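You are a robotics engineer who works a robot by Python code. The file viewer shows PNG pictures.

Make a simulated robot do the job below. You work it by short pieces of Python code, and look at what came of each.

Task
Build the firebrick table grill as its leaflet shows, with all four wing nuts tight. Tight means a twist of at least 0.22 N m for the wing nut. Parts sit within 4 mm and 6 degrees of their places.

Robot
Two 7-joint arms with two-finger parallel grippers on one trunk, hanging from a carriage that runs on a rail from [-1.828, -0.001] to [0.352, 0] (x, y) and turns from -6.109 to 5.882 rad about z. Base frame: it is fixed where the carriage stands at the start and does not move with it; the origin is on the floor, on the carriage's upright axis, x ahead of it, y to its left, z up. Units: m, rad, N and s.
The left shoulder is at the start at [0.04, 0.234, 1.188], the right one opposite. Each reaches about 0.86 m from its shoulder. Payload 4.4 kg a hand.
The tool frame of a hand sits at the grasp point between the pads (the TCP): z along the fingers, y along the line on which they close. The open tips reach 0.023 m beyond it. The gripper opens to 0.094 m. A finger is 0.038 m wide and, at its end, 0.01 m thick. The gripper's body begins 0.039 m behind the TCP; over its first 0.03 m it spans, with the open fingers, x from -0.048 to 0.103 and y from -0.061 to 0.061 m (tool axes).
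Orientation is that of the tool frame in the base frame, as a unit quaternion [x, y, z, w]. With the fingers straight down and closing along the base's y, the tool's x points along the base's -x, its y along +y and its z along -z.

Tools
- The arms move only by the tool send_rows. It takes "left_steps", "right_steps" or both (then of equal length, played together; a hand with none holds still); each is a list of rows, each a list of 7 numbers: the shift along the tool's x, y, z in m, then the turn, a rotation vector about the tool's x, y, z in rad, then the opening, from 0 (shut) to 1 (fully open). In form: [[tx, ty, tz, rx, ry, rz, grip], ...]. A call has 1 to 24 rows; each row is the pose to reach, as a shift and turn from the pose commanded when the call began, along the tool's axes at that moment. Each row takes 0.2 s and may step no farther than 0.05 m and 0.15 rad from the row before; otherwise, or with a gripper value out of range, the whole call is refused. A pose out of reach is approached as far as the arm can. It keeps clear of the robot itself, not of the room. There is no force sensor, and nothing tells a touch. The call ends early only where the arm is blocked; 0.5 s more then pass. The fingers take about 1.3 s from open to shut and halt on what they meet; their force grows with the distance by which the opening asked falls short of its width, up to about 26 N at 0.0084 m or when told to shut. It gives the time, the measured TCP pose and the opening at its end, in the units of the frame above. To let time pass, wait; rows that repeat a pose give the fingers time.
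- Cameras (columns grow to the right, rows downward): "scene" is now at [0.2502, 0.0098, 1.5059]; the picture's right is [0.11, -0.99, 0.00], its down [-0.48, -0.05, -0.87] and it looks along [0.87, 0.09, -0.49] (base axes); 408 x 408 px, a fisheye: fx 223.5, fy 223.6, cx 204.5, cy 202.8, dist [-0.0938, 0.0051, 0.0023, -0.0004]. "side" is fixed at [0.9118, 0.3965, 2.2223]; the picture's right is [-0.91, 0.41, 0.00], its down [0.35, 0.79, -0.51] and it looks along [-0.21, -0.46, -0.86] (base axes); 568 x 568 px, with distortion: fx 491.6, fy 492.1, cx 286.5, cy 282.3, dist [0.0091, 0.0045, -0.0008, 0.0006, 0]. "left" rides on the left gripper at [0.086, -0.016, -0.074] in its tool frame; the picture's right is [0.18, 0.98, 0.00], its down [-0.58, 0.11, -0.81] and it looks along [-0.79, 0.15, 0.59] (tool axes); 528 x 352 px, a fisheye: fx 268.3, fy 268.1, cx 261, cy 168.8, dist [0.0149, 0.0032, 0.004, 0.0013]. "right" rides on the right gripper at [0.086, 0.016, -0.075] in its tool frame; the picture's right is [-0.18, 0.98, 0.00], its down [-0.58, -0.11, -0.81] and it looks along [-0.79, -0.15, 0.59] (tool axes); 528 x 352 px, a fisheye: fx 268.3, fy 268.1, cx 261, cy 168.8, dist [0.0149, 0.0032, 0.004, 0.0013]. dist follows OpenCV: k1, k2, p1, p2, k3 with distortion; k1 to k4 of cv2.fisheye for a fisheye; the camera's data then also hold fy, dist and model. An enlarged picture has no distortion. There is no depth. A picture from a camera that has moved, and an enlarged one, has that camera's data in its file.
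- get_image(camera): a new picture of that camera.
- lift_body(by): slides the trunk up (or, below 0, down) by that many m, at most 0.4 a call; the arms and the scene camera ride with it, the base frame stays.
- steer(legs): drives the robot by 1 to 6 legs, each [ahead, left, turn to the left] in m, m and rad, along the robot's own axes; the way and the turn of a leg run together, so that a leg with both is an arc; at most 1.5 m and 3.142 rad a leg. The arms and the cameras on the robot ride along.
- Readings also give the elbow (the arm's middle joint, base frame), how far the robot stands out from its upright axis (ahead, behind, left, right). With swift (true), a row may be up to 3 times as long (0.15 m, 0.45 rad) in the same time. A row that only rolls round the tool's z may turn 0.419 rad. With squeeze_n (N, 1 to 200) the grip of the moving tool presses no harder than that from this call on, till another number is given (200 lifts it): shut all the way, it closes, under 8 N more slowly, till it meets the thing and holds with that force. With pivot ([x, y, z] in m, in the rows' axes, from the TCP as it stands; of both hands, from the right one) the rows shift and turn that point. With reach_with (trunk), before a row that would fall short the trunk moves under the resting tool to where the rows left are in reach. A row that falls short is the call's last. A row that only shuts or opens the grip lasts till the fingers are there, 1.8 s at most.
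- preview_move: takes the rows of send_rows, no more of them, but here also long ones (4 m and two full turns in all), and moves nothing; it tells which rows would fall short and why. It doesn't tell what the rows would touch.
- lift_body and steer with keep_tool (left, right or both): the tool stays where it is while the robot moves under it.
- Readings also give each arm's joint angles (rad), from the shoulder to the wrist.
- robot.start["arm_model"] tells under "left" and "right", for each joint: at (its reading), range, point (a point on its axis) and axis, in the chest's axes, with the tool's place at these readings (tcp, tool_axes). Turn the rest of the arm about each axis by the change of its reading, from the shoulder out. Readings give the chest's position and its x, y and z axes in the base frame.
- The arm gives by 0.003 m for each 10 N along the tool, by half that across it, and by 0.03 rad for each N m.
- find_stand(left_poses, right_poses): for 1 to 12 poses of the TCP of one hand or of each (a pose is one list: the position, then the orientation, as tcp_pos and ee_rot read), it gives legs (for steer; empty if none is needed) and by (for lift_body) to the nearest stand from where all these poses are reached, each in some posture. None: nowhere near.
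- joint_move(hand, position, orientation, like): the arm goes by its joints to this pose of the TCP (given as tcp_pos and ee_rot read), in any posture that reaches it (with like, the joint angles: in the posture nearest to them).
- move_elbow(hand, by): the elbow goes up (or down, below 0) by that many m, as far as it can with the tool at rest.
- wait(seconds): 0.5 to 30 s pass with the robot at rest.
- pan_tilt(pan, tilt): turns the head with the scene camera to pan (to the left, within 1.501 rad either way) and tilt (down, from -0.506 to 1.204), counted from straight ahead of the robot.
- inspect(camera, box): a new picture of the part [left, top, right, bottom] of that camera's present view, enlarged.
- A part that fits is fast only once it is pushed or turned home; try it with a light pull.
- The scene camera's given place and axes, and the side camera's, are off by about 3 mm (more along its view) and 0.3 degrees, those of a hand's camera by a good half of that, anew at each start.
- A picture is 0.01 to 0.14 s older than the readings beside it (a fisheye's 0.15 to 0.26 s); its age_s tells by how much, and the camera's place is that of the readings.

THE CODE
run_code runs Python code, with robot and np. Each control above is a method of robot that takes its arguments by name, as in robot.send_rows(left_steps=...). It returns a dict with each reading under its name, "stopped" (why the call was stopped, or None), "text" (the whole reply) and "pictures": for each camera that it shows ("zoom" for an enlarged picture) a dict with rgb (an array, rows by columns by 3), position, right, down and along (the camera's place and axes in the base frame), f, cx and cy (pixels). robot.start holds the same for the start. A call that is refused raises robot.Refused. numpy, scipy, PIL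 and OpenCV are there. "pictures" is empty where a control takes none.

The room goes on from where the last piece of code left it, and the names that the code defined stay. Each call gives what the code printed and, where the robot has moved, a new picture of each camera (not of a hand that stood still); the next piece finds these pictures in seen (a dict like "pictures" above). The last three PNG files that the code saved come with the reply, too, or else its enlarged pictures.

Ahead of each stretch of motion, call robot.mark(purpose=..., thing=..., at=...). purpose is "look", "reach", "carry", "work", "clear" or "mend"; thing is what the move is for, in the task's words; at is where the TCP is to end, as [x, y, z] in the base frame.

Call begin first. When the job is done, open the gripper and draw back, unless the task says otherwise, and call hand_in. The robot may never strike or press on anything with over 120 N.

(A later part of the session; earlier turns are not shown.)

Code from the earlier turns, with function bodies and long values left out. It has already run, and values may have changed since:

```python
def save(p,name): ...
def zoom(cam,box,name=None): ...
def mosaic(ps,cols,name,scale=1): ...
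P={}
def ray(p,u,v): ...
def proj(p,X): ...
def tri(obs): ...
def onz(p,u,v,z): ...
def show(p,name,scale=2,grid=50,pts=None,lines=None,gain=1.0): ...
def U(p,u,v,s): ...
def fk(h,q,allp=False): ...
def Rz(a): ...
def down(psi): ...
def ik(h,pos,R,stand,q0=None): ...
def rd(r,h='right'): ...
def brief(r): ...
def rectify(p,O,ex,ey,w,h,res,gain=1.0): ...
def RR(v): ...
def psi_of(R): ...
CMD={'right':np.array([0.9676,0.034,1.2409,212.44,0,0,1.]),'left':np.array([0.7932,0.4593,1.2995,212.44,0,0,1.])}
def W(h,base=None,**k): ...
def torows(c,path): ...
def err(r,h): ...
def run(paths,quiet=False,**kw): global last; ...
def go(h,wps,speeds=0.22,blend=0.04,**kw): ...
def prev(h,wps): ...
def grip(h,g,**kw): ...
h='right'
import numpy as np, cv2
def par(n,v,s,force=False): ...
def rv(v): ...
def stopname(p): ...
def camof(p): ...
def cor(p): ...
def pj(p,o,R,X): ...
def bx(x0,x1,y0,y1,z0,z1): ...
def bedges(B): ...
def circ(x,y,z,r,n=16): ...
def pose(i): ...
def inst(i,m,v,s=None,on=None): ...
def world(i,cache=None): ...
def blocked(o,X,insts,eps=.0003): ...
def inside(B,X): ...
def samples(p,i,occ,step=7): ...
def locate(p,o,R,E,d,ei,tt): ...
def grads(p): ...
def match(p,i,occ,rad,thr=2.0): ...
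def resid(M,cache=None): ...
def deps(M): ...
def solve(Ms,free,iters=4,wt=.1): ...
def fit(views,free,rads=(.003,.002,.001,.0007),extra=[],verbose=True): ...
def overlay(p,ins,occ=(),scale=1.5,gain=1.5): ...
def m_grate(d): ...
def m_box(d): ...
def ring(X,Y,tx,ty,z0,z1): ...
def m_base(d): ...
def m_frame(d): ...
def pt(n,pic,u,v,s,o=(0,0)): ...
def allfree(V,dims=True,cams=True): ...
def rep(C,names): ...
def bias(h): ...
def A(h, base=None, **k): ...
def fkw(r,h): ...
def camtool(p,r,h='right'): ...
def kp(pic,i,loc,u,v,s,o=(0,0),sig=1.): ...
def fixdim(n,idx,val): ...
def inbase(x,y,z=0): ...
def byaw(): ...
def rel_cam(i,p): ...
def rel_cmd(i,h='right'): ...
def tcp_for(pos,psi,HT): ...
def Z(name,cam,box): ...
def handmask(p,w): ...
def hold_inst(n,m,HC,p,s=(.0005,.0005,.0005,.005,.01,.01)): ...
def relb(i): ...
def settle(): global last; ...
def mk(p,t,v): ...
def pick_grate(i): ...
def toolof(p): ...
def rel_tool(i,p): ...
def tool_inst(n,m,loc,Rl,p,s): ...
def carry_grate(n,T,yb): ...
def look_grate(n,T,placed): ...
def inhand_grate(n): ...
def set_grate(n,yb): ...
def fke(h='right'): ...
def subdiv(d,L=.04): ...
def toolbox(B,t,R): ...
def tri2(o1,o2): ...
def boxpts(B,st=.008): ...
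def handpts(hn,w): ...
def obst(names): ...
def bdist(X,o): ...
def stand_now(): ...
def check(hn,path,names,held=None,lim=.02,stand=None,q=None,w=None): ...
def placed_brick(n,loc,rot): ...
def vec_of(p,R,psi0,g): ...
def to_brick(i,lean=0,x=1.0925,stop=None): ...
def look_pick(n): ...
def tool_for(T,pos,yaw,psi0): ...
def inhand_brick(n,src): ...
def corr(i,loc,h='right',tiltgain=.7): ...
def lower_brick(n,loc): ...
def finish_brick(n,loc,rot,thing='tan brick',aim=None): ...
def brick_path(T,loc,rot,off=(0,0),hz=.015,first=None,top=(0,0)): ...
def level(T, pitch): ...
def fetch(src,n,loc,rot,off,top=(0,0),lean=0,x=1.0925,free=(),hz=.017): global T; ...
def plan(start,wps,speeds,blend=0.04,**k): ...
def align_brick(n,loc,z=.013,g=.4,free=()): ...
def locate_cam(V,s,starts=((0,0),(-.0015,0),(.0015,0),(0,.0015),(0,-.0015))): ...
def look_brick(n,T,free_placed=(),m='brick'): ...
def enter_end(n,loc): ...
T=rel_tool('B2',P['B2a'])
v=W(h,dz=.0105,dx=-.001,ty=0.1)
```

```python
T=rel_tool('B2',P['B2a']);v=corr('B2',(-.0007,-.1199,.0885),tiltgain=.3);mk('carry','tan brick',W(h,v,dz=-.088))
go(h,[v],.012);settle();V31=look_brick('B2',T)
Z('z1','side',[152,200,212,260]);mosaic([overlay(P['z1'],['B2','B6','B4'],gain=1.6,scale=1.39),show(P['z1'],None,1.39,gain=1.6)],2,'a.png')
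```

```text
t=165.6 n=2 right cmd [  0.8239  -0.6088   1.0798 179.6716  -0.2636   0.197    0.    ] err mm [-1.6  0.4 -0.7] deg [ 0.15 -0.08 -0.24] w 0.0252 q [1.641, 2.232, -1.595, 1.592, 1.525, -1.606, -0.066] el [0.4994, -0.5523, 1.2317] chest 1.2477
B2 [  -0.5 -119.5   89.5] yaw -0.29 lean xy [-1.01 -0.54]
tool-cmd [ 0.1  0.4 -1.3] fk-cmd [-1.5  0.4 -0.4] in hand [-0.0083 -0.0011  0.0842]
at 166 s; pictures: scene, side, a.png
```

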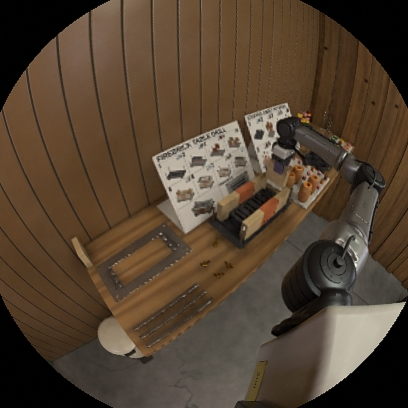

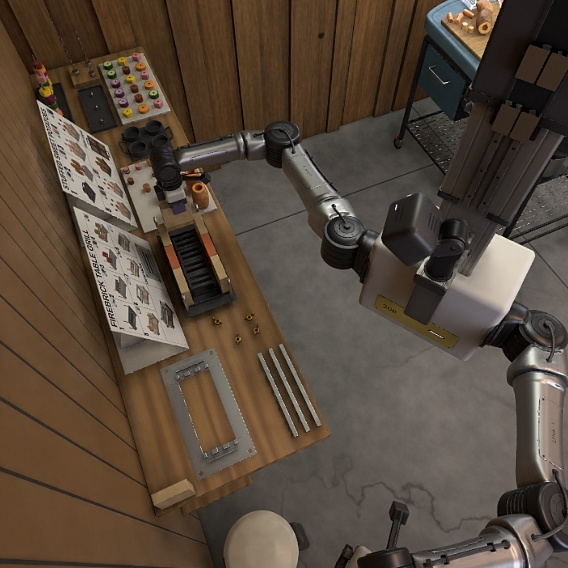

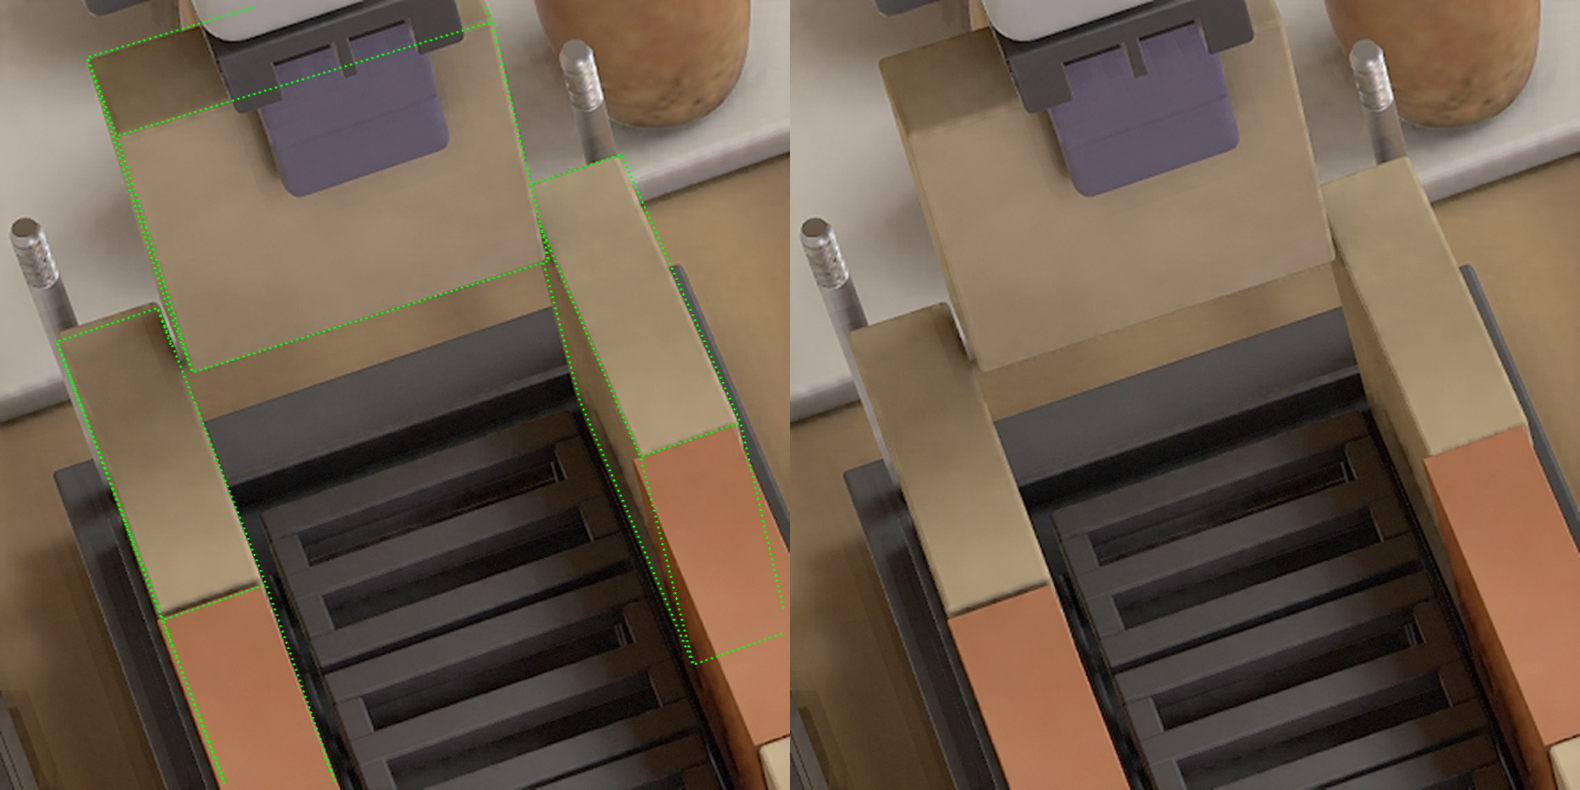

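```python
T=rel_tool('B2',P['B2a']);c0=CMD[h].copy();v=corr('B2',(-.0002,-.1202,.0145),tiltgain=.7)
go(h,[W(h,dz=-.0075)],.02);settle();e=fke();print(e)
if e[2]<1.8:
    go(h,[v],.06);settle()
V32=look_brick('B2',T,['B4','B6'])
```

```text
t=166.9 n=3 right cmd [  0.8239  -0.6088   1.0723 179.6716  -0.2636   0.197    0.    ] err mm [-1.2 -1.1  3.8] deg [ 0.15 -0.66 -0.01] w 0.0252 q [1.646, 2.238, -1.607, 1.592, 1.525, -1.585, -0.073] el [0.5002, -0.5499, 1.2314] chest 1.2477
[-1.1 -1.1  2.9]
B4 [-57.9 -88.8   0.4] yaw 0.68 lean xy [-0.02 -0.  ]
B6 [ 57.9 -87.9   0.5] yaw 0.28 lean xy [ 0.01 -0.02]
B2 [  -0.1 -120.4   86.6] yaw -0.00 lean xy [-1.55 -0.74]
tool-cmd [-0.5 -0.8  3.5] fk-cmd [-1.1 -1.1  2.9] in hand [-0.0084 -0.0011  0.0846]
at 167 s; pictures: scene, right, side, a.png
```

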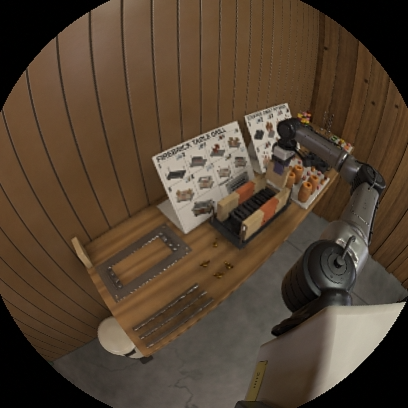

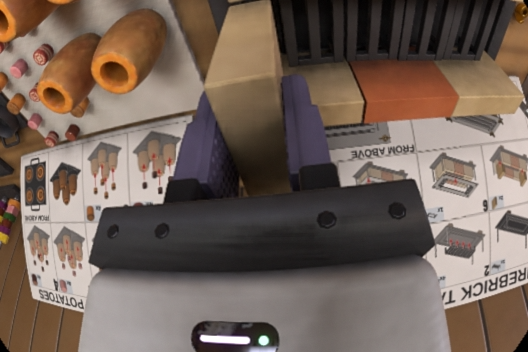

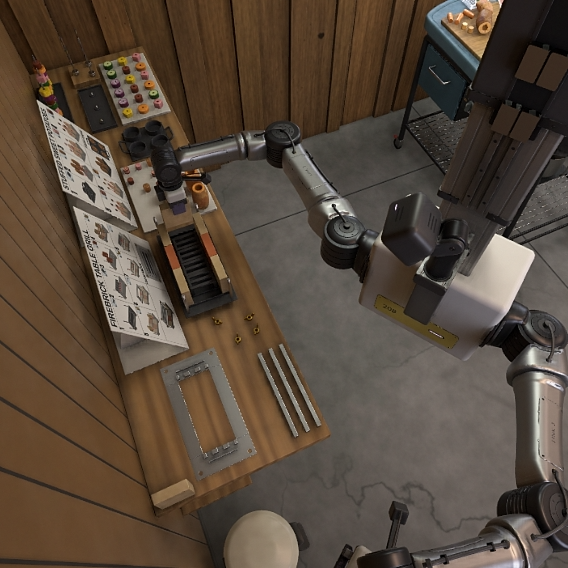

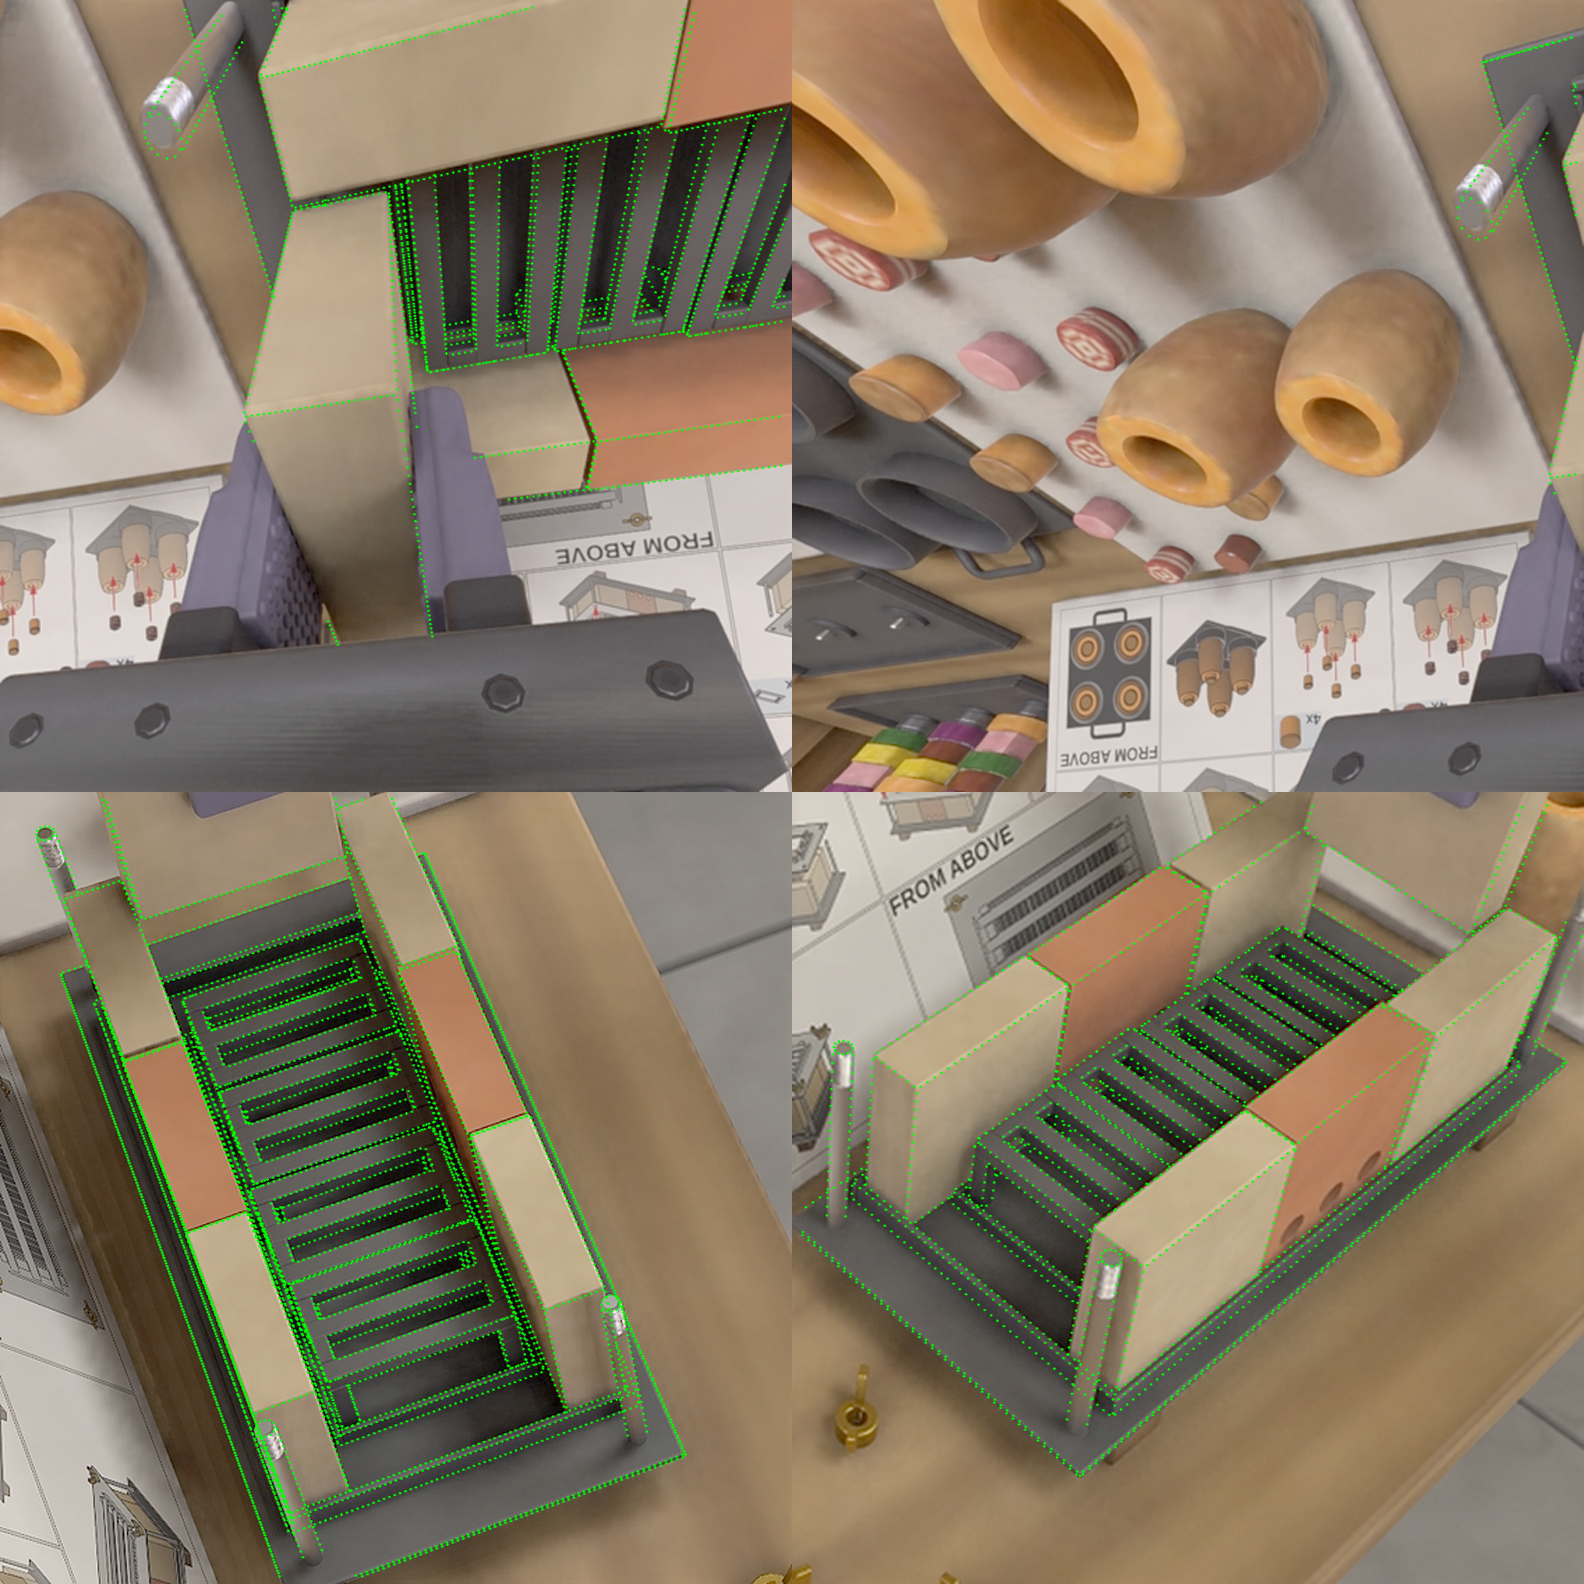

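```python
Z('z1','side',[152,200,212,260]);Z('z2','right',[200,0,300,60]);Z('z3','scene',[250,160,295,205])
def crop(p,X,w,s=8,ins=None):
    q=proj(cor(p),X)[0];im=show(p,None,s,gain=1.5) if ins is None else overlay(p,ins,scale=s)
    a=np.round((q+.5)*s).astype(int);return cv2.copyMakeBorder(im,w,w,w,w,0)[a[1]:a[1]+2*w,a[0]:a[0]+2*w]
Xf=inbase(.044,-.115,.087);Xn=inbase(-.044,-.115,.087)
mosaic([crop(P['z1'],Xf,260,5),crop(P['z1'],Xn,260,5),crop(P['z2'],Xn,260,1.6),crop(P['z3'],Xf,260,5),crop(P['z3'],Xn,260,5),crop(P['z1'],Xf,260,5,['B2','B6'])],3,'a.png')
```

```text
at 167 s; pictures: a.png
```

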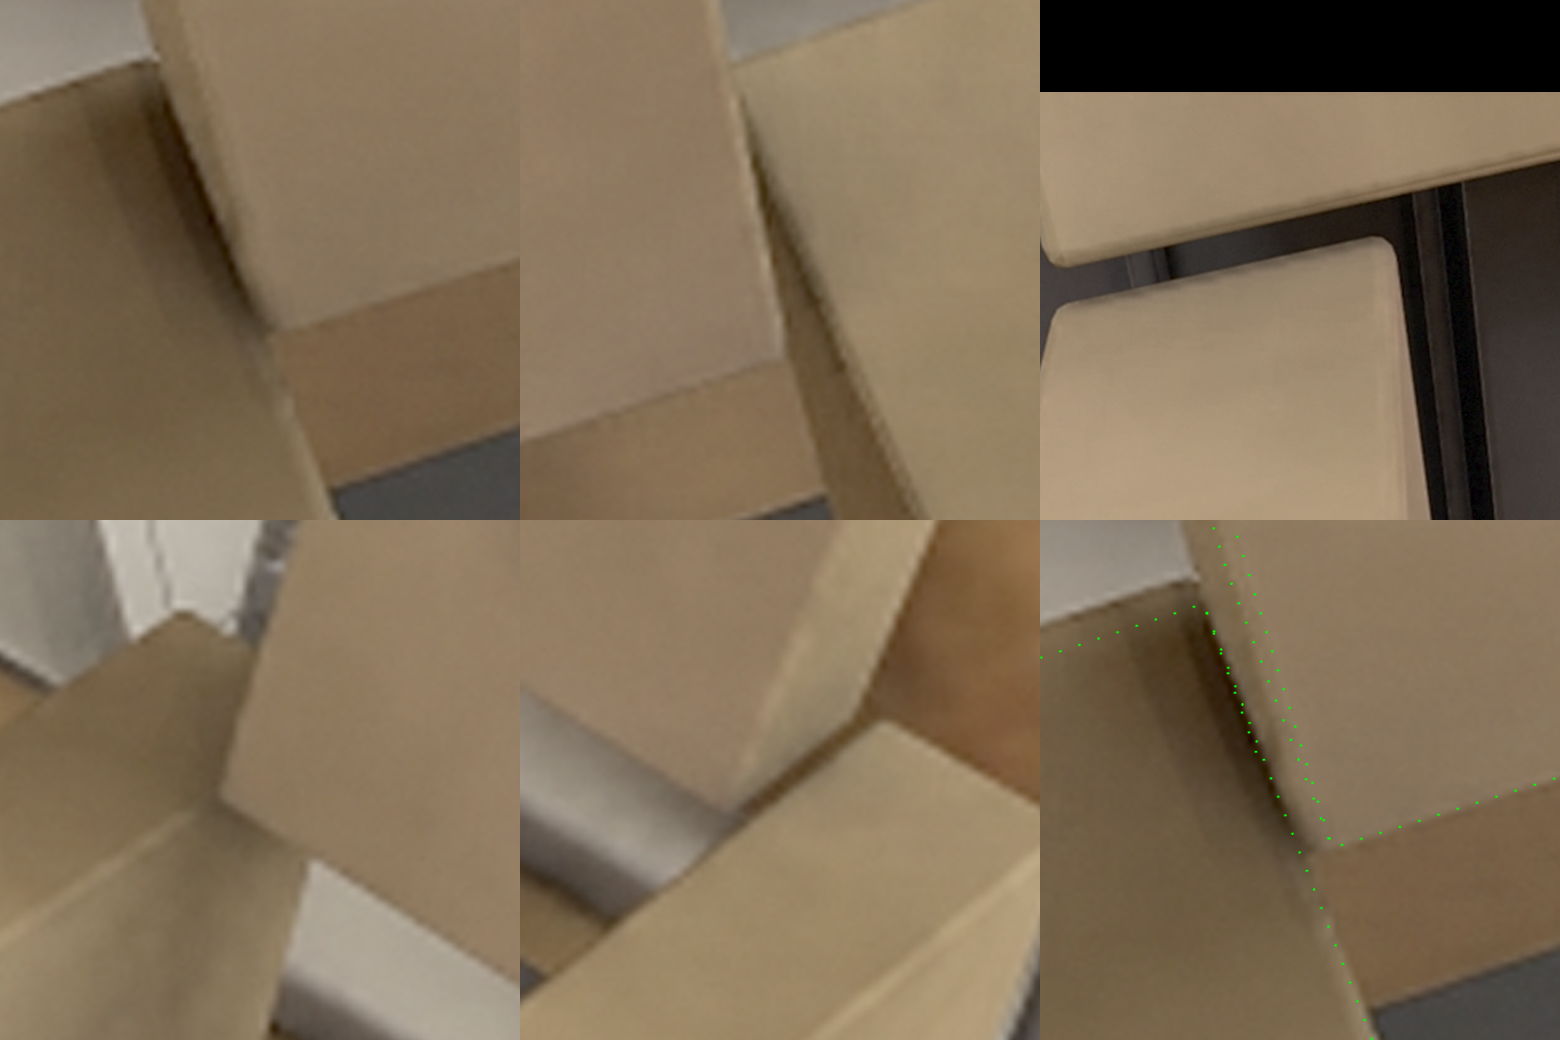

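```python
v=W(h,dz=.0058,dx=-.0013);mk('mend','tan brick',v)
go(h,[W(h,dz=.005),v],[.02,.008],blend=0);settle();print(fke())
def gaps():
    Z('z1','side',[152,200,212,260]);Z('z2','right',[200,0,300,60]);Z('z3','scene',[250,160,295,205])
    mosaic([crop(P['z1'],Xf,260,5),crop(P['z1'],Xn,260,5),crop(P['z2'],Xn,260,1.6),crop(P['z3'],Xf,260,5),crop(P['z3'],Xn,260,5)],3,'a.png')
gaps()
```

```text
t=168.2 n=3 right cmd [  0.8226  -0.6088   1.0781 179.6716  -0.2636   0.197    0.    ] err mm [ 0.1  0.7 -1.6] deg [ 0.03 -0.2  -0.13] w 0.0252 q [1.639, 2.236, -1.602, 1.593, 1.525, -1.592, -0.068] el [0.5012, -0.5519, 1.2351] chest 1.2472
[-0.4 -0.6 -2.3]
at 169 s; pictures: scene, side, a.png
```

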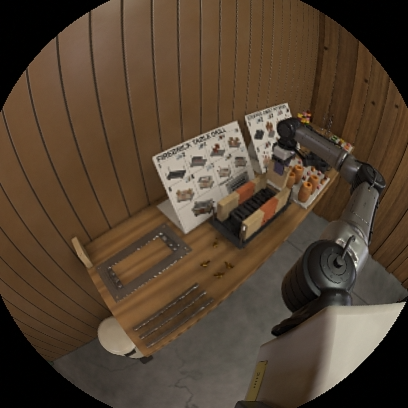

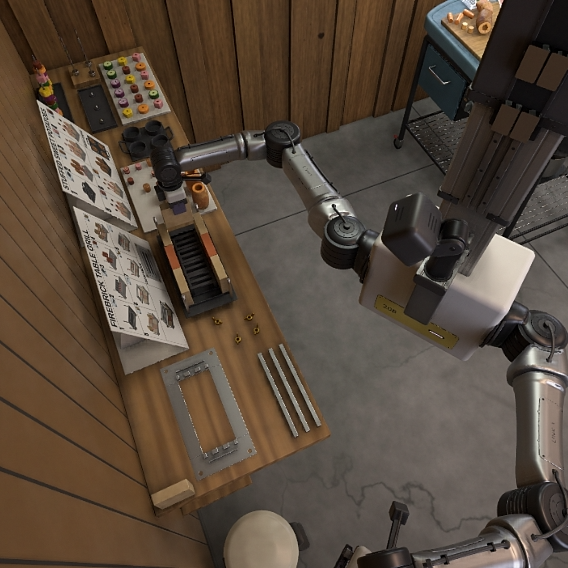

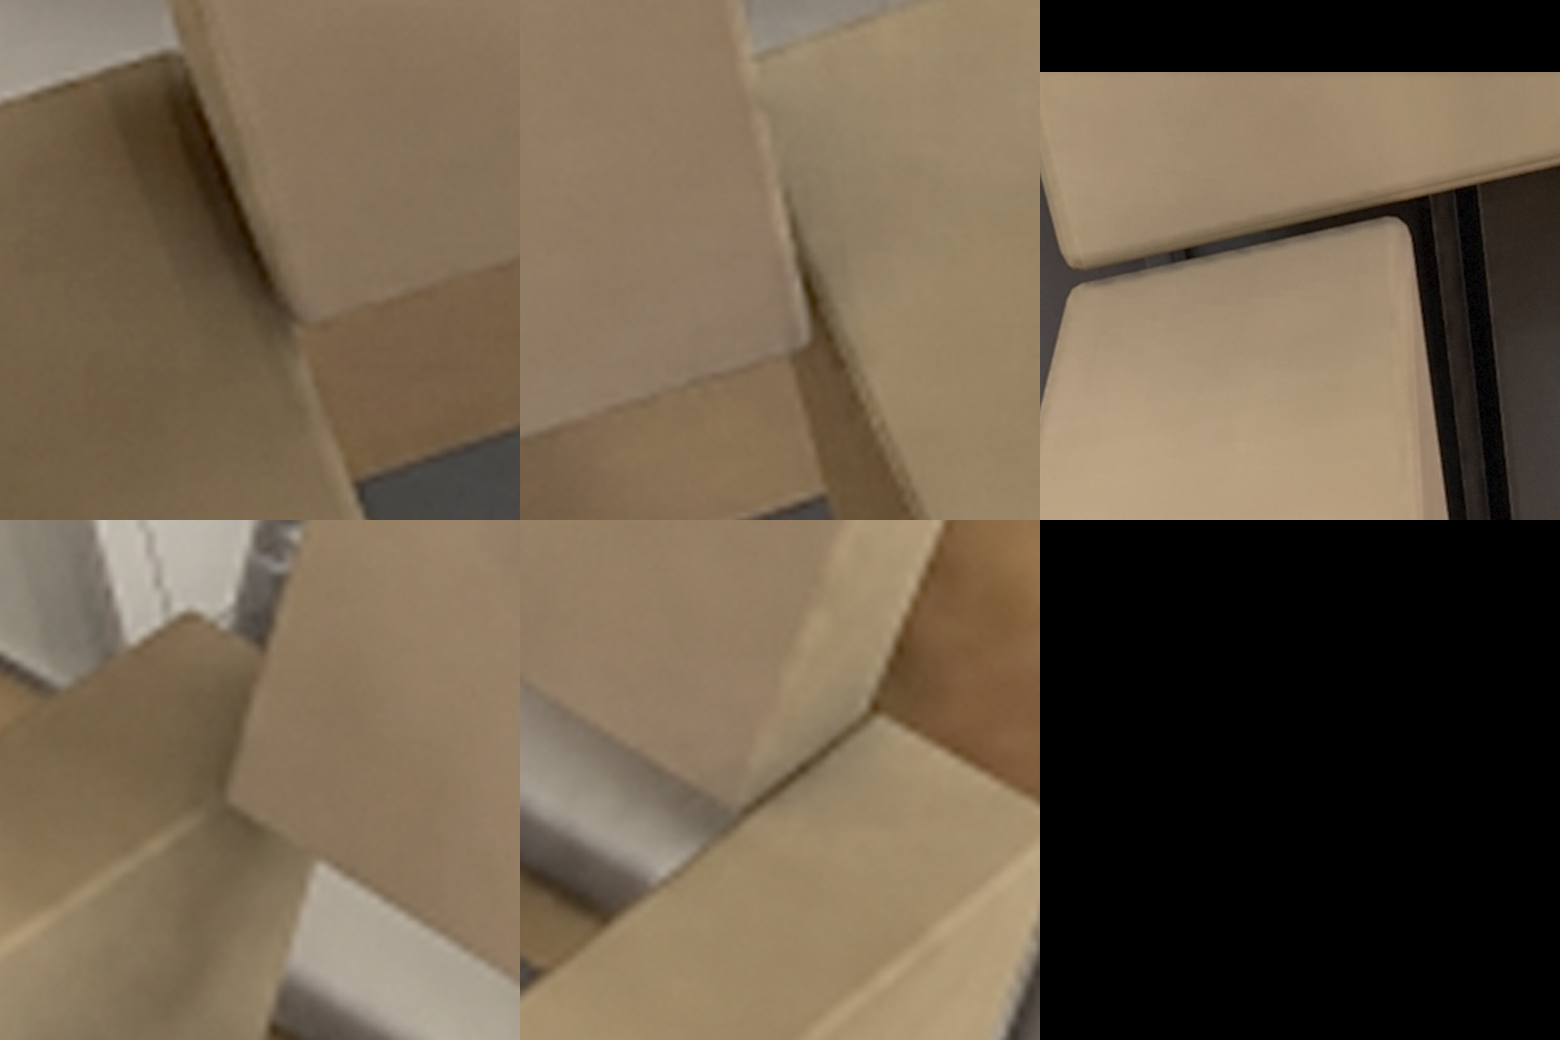

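```python
def uncrop(p,X,u,v,w=260,s=5):
    q=proj(cor(p),X)[0];a=np.round((q+.5)*s);return cor(p),(a[0]-w+u+.5)/s-.5,(a[1]-w+v+.5)/s-.5
def tob(X): t,R=pose('base');return np.round(R.T@(X-t)*1e3,1)
zt=inbase(0,0,.0867)[2]
for nme,X,u,v in [('held far',Xf,297,325),('far wall',Xf,325,410),('far wall2',Xf,362,510),('far wall end',Xf,180,50),('held near',Xn,293,345),('near wall',Xn,340,370),('near wall2',Xn,405,510),('near wall end',Xn,232,64)]:
    print(nme,tob(onz(*uncrop(P['z1'],X,u,v),zt)))
T=rel_tool('B2',P['B2a']);V33=look_brick('B2',T,['B4','B6'])
```

```text
held far [  43.2 -109.1   86.7]
far wall [  43.5 -101.7   86.7]
far wall2 [ 43.5 -92.9  86.7]
far wall end [  44.  -134.1   86.7]
held near [ -43.9 -107.5   86.7]
near wall [ -46.1 -104.3   86.7]
near wall2 [-46.5 -91.5  86.7]
near wall end [ -47.4 -131.7   86.7]
B4 [-57.7 -88.7   0.3] yaw 0.53 lean xy [-0.05 -0.  ]
B6 [ 57.4 -88.4   0.4] yaw 0.32 lean xy [ 0.02 -0.  ]
B2 [  -0.3 -120.2   87. ] yaw -0.28 lean xy [-1.16 -0.59]
tool-cmd [ 1.5 -0.4 -2.3] fk-cmd [-0.4 -0.6 -2.3] in hand [-0.0084 -0.0011  0.084 ]
at 169 s; pictures: a.png
```

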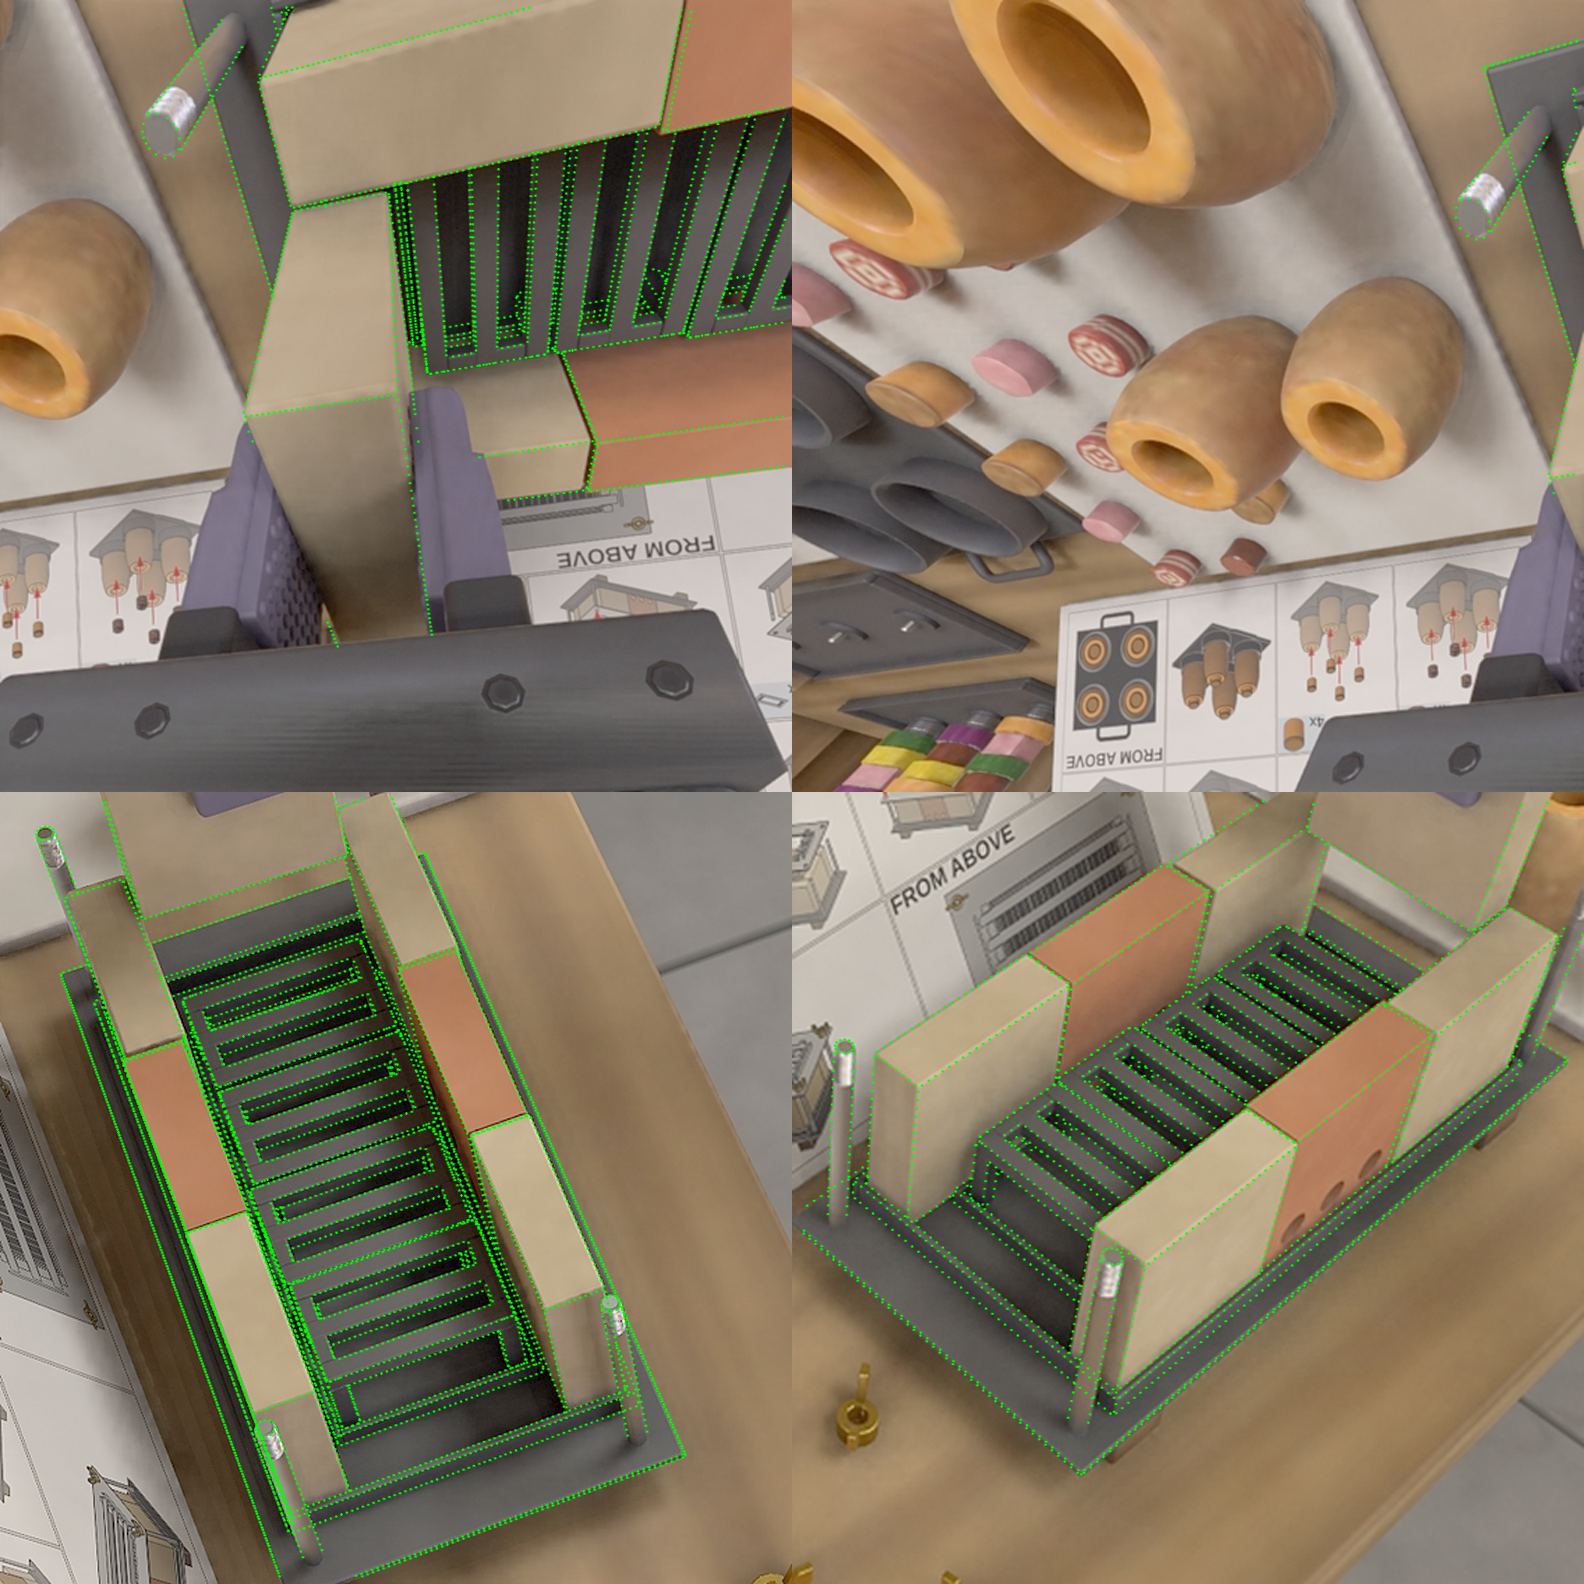

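```python
Rb=pose('base')[1];c=CMD[h].copy();piv=inbase(-.0443,-.1202,.0861)
def about(c,piv,ang,sh):
    D=rv(Rb@np.array([0,np.radians(ang),0]));return vec_of(piv+D@(c[:3]-piv)+Rb@np.array(sh),D@RR(c),c[3],c[6])
w1=W(h,dz=.002);w2=about(c,piv,-3,[.0012,0,.002]);w3=about(c,piv,-3,[.0012,0,-.0055]);w4=about(c,piv,-3,[-.003,0,-.0058]);w5=about(c,piv,-2.2,[-.0026,0,-.014])
mk('mend','tan brick',w3)
go(h,[w1,w2,w3],[.015,.015,.015],blend=.0008);settle();print(fke())
T=rel_tool('B2',P['B2a']);V34=look_brick('B2',T,['B4','B6']);gaps()
```

```text
t=169.9 n=5 right cmd [  0.8192  -0.6087   1.0743 179.6646  -0.3112  -2.8026   0.    ] err mm [-2.   0.2 -1.4] deg [-0.26  0.05 -0.24] w 0.0252 q [1.656, 2.269, -1.611, 1.627, 1.513, -1.55, -0.066] el [0.4872, -0.5492, 1.2281] chest 1.2474
[-1.6 -0.1 -1.2]
B4 [-57.6 -88.9   0.6] yaw 0.58 lean xy [0.04 0.  ]
B6 [ 57.5 -88.3   0. ] yaw 0.62 lean xy [-0.02  0.01]
B2 [  -1.6 -120.4   84.5] yaw -0.25 lean xy [-3.37 -0.35]
tool-cmd [-0.1 -0.  -0.6] fk-cmd [-1.6 -0.1 -1.2] in hand [-0.0086 -0.0011  0.0849]
at 170 s; pictures: scene, right, side, a.png
```

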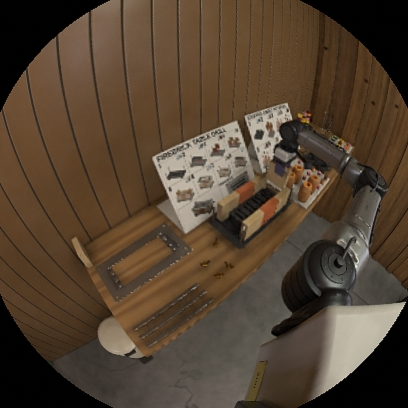

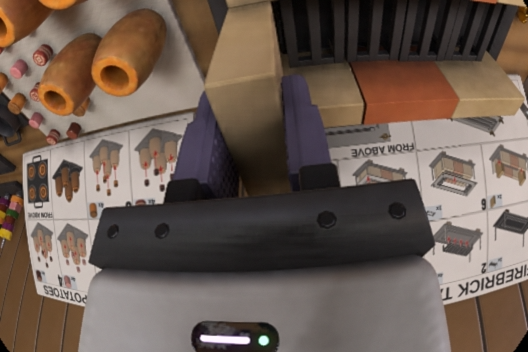

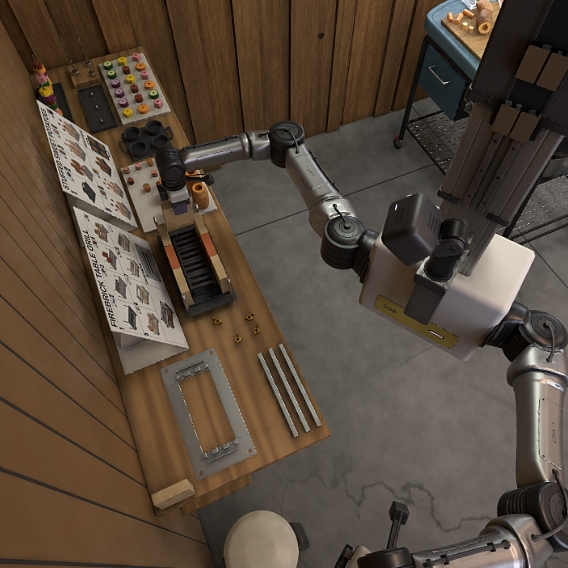

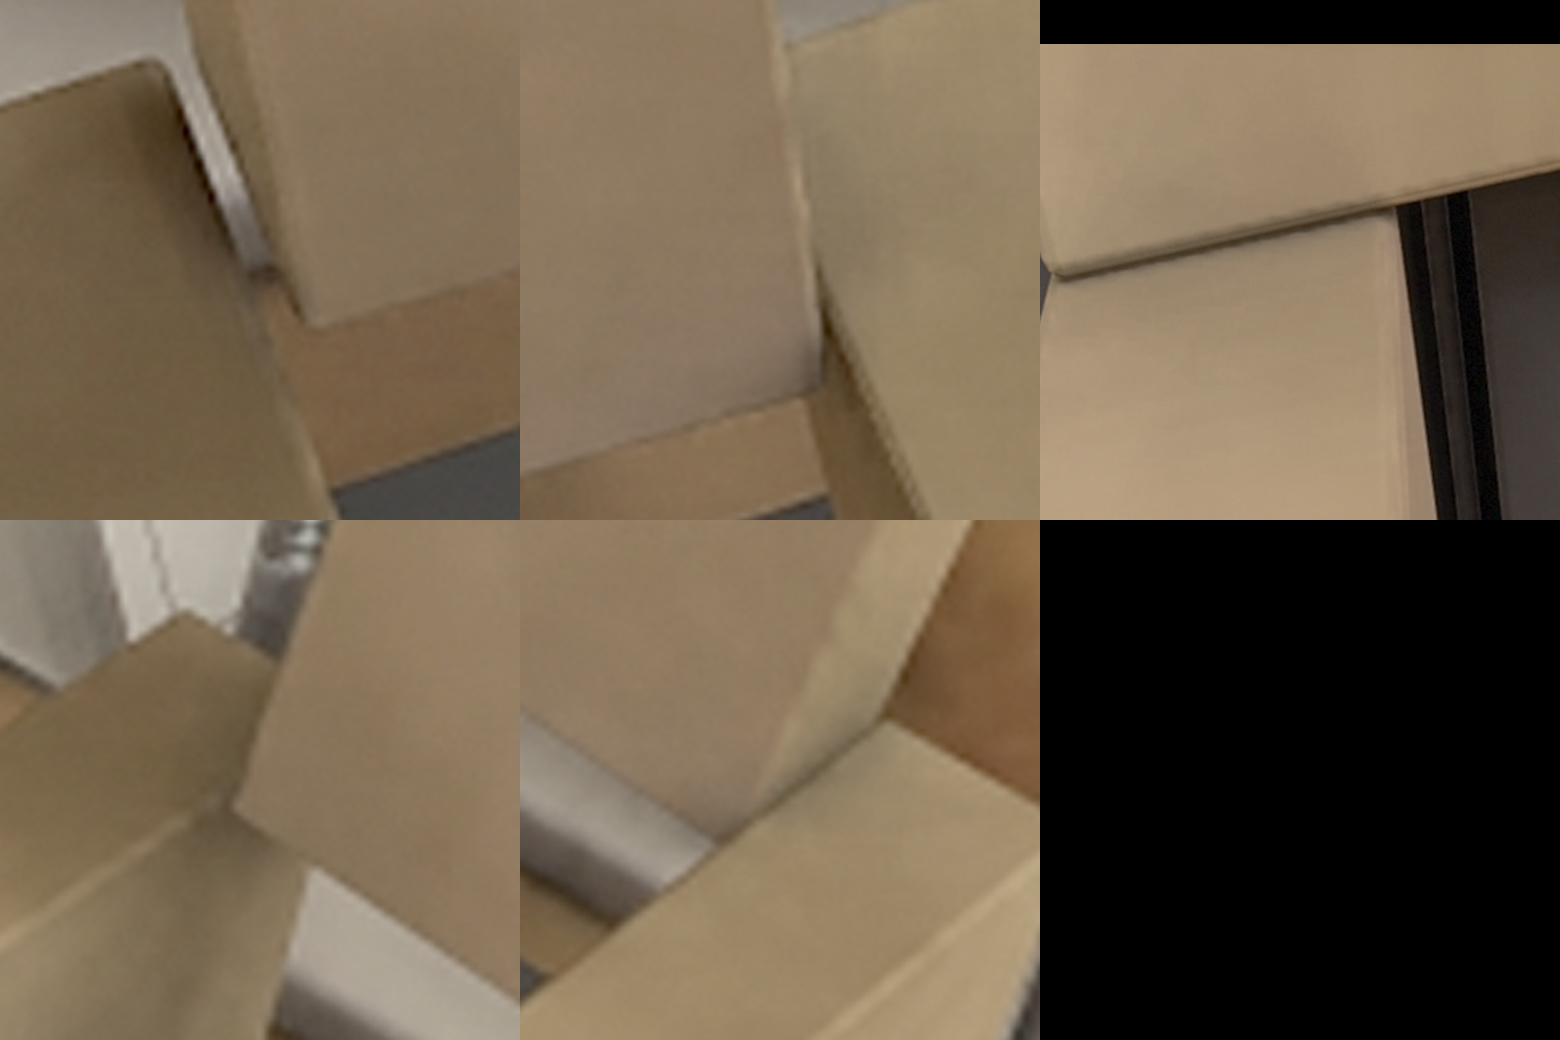

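```python
T=rel_tool('B2',P['B2a']);mk('carry','tan brick',W(h,z=.99))
vm=corr('B2',(-.0008,-.1203,.055),tiltgain=.95);v=corr('B2',(-.0006,-.1203,.0145),tiltgain=1.0)
go(h,[W(h,dz=-.007)],.02);e=fke();print(e)
assert e[2]<2.2
go(h,[vm,v],[.04,.05],blend=.01);settle();V35=look_brick('B2',T,['B4','B6'])
```

```text
t=171.1 n=2 right cmd [  0.8192  -0.6087   1.0673 179.6646  -0.3112  -2.8026   0.    ] err mm [-2.8  0.6 -1.1] deg [-0.15  0.05 -0.24] w 0.0252 q [1.66, 2.272, -1.634, 1.628, 1.508, -1.531, -0.068] el [0.4868, -0.5512, 1.2258] chest 1.2474
[-2.7 -0.4 -2.3]
t=173.2 n=8 right cmd [  0.8252  -0.6083   1.0048 179.9234  -0.6089   0.5753   0.    ] err mm [-1.9  1.  -0.8] deg [-0.08 -0.23 -0.04] w 0.0252 q [1.717, 2.222, -1.829, 1.562, 1.47, -1.435, -0.073] el [0.5052, -0.5499, 1.214] chest 1.2522
B4 [-57.5 -89.2   0.2] yaw 0.46 lean xy [0.08 0.  ]
B6 [ 57.8 -88.3   0.4] yaw 0.34 lean xy [-0.   -0.01]
B2 [  -0.9 -119.7   12.8] yaw -0.06 lean xy [ 0.1 -0.1]
tool-cmd [-0.4  0.5 -1.7] fk-cmd [-1.6  2.  -1. ] in hand [-0.0083 -0.001   0.0854]
at 174 s; pictures: scene, right, side, a.png
```

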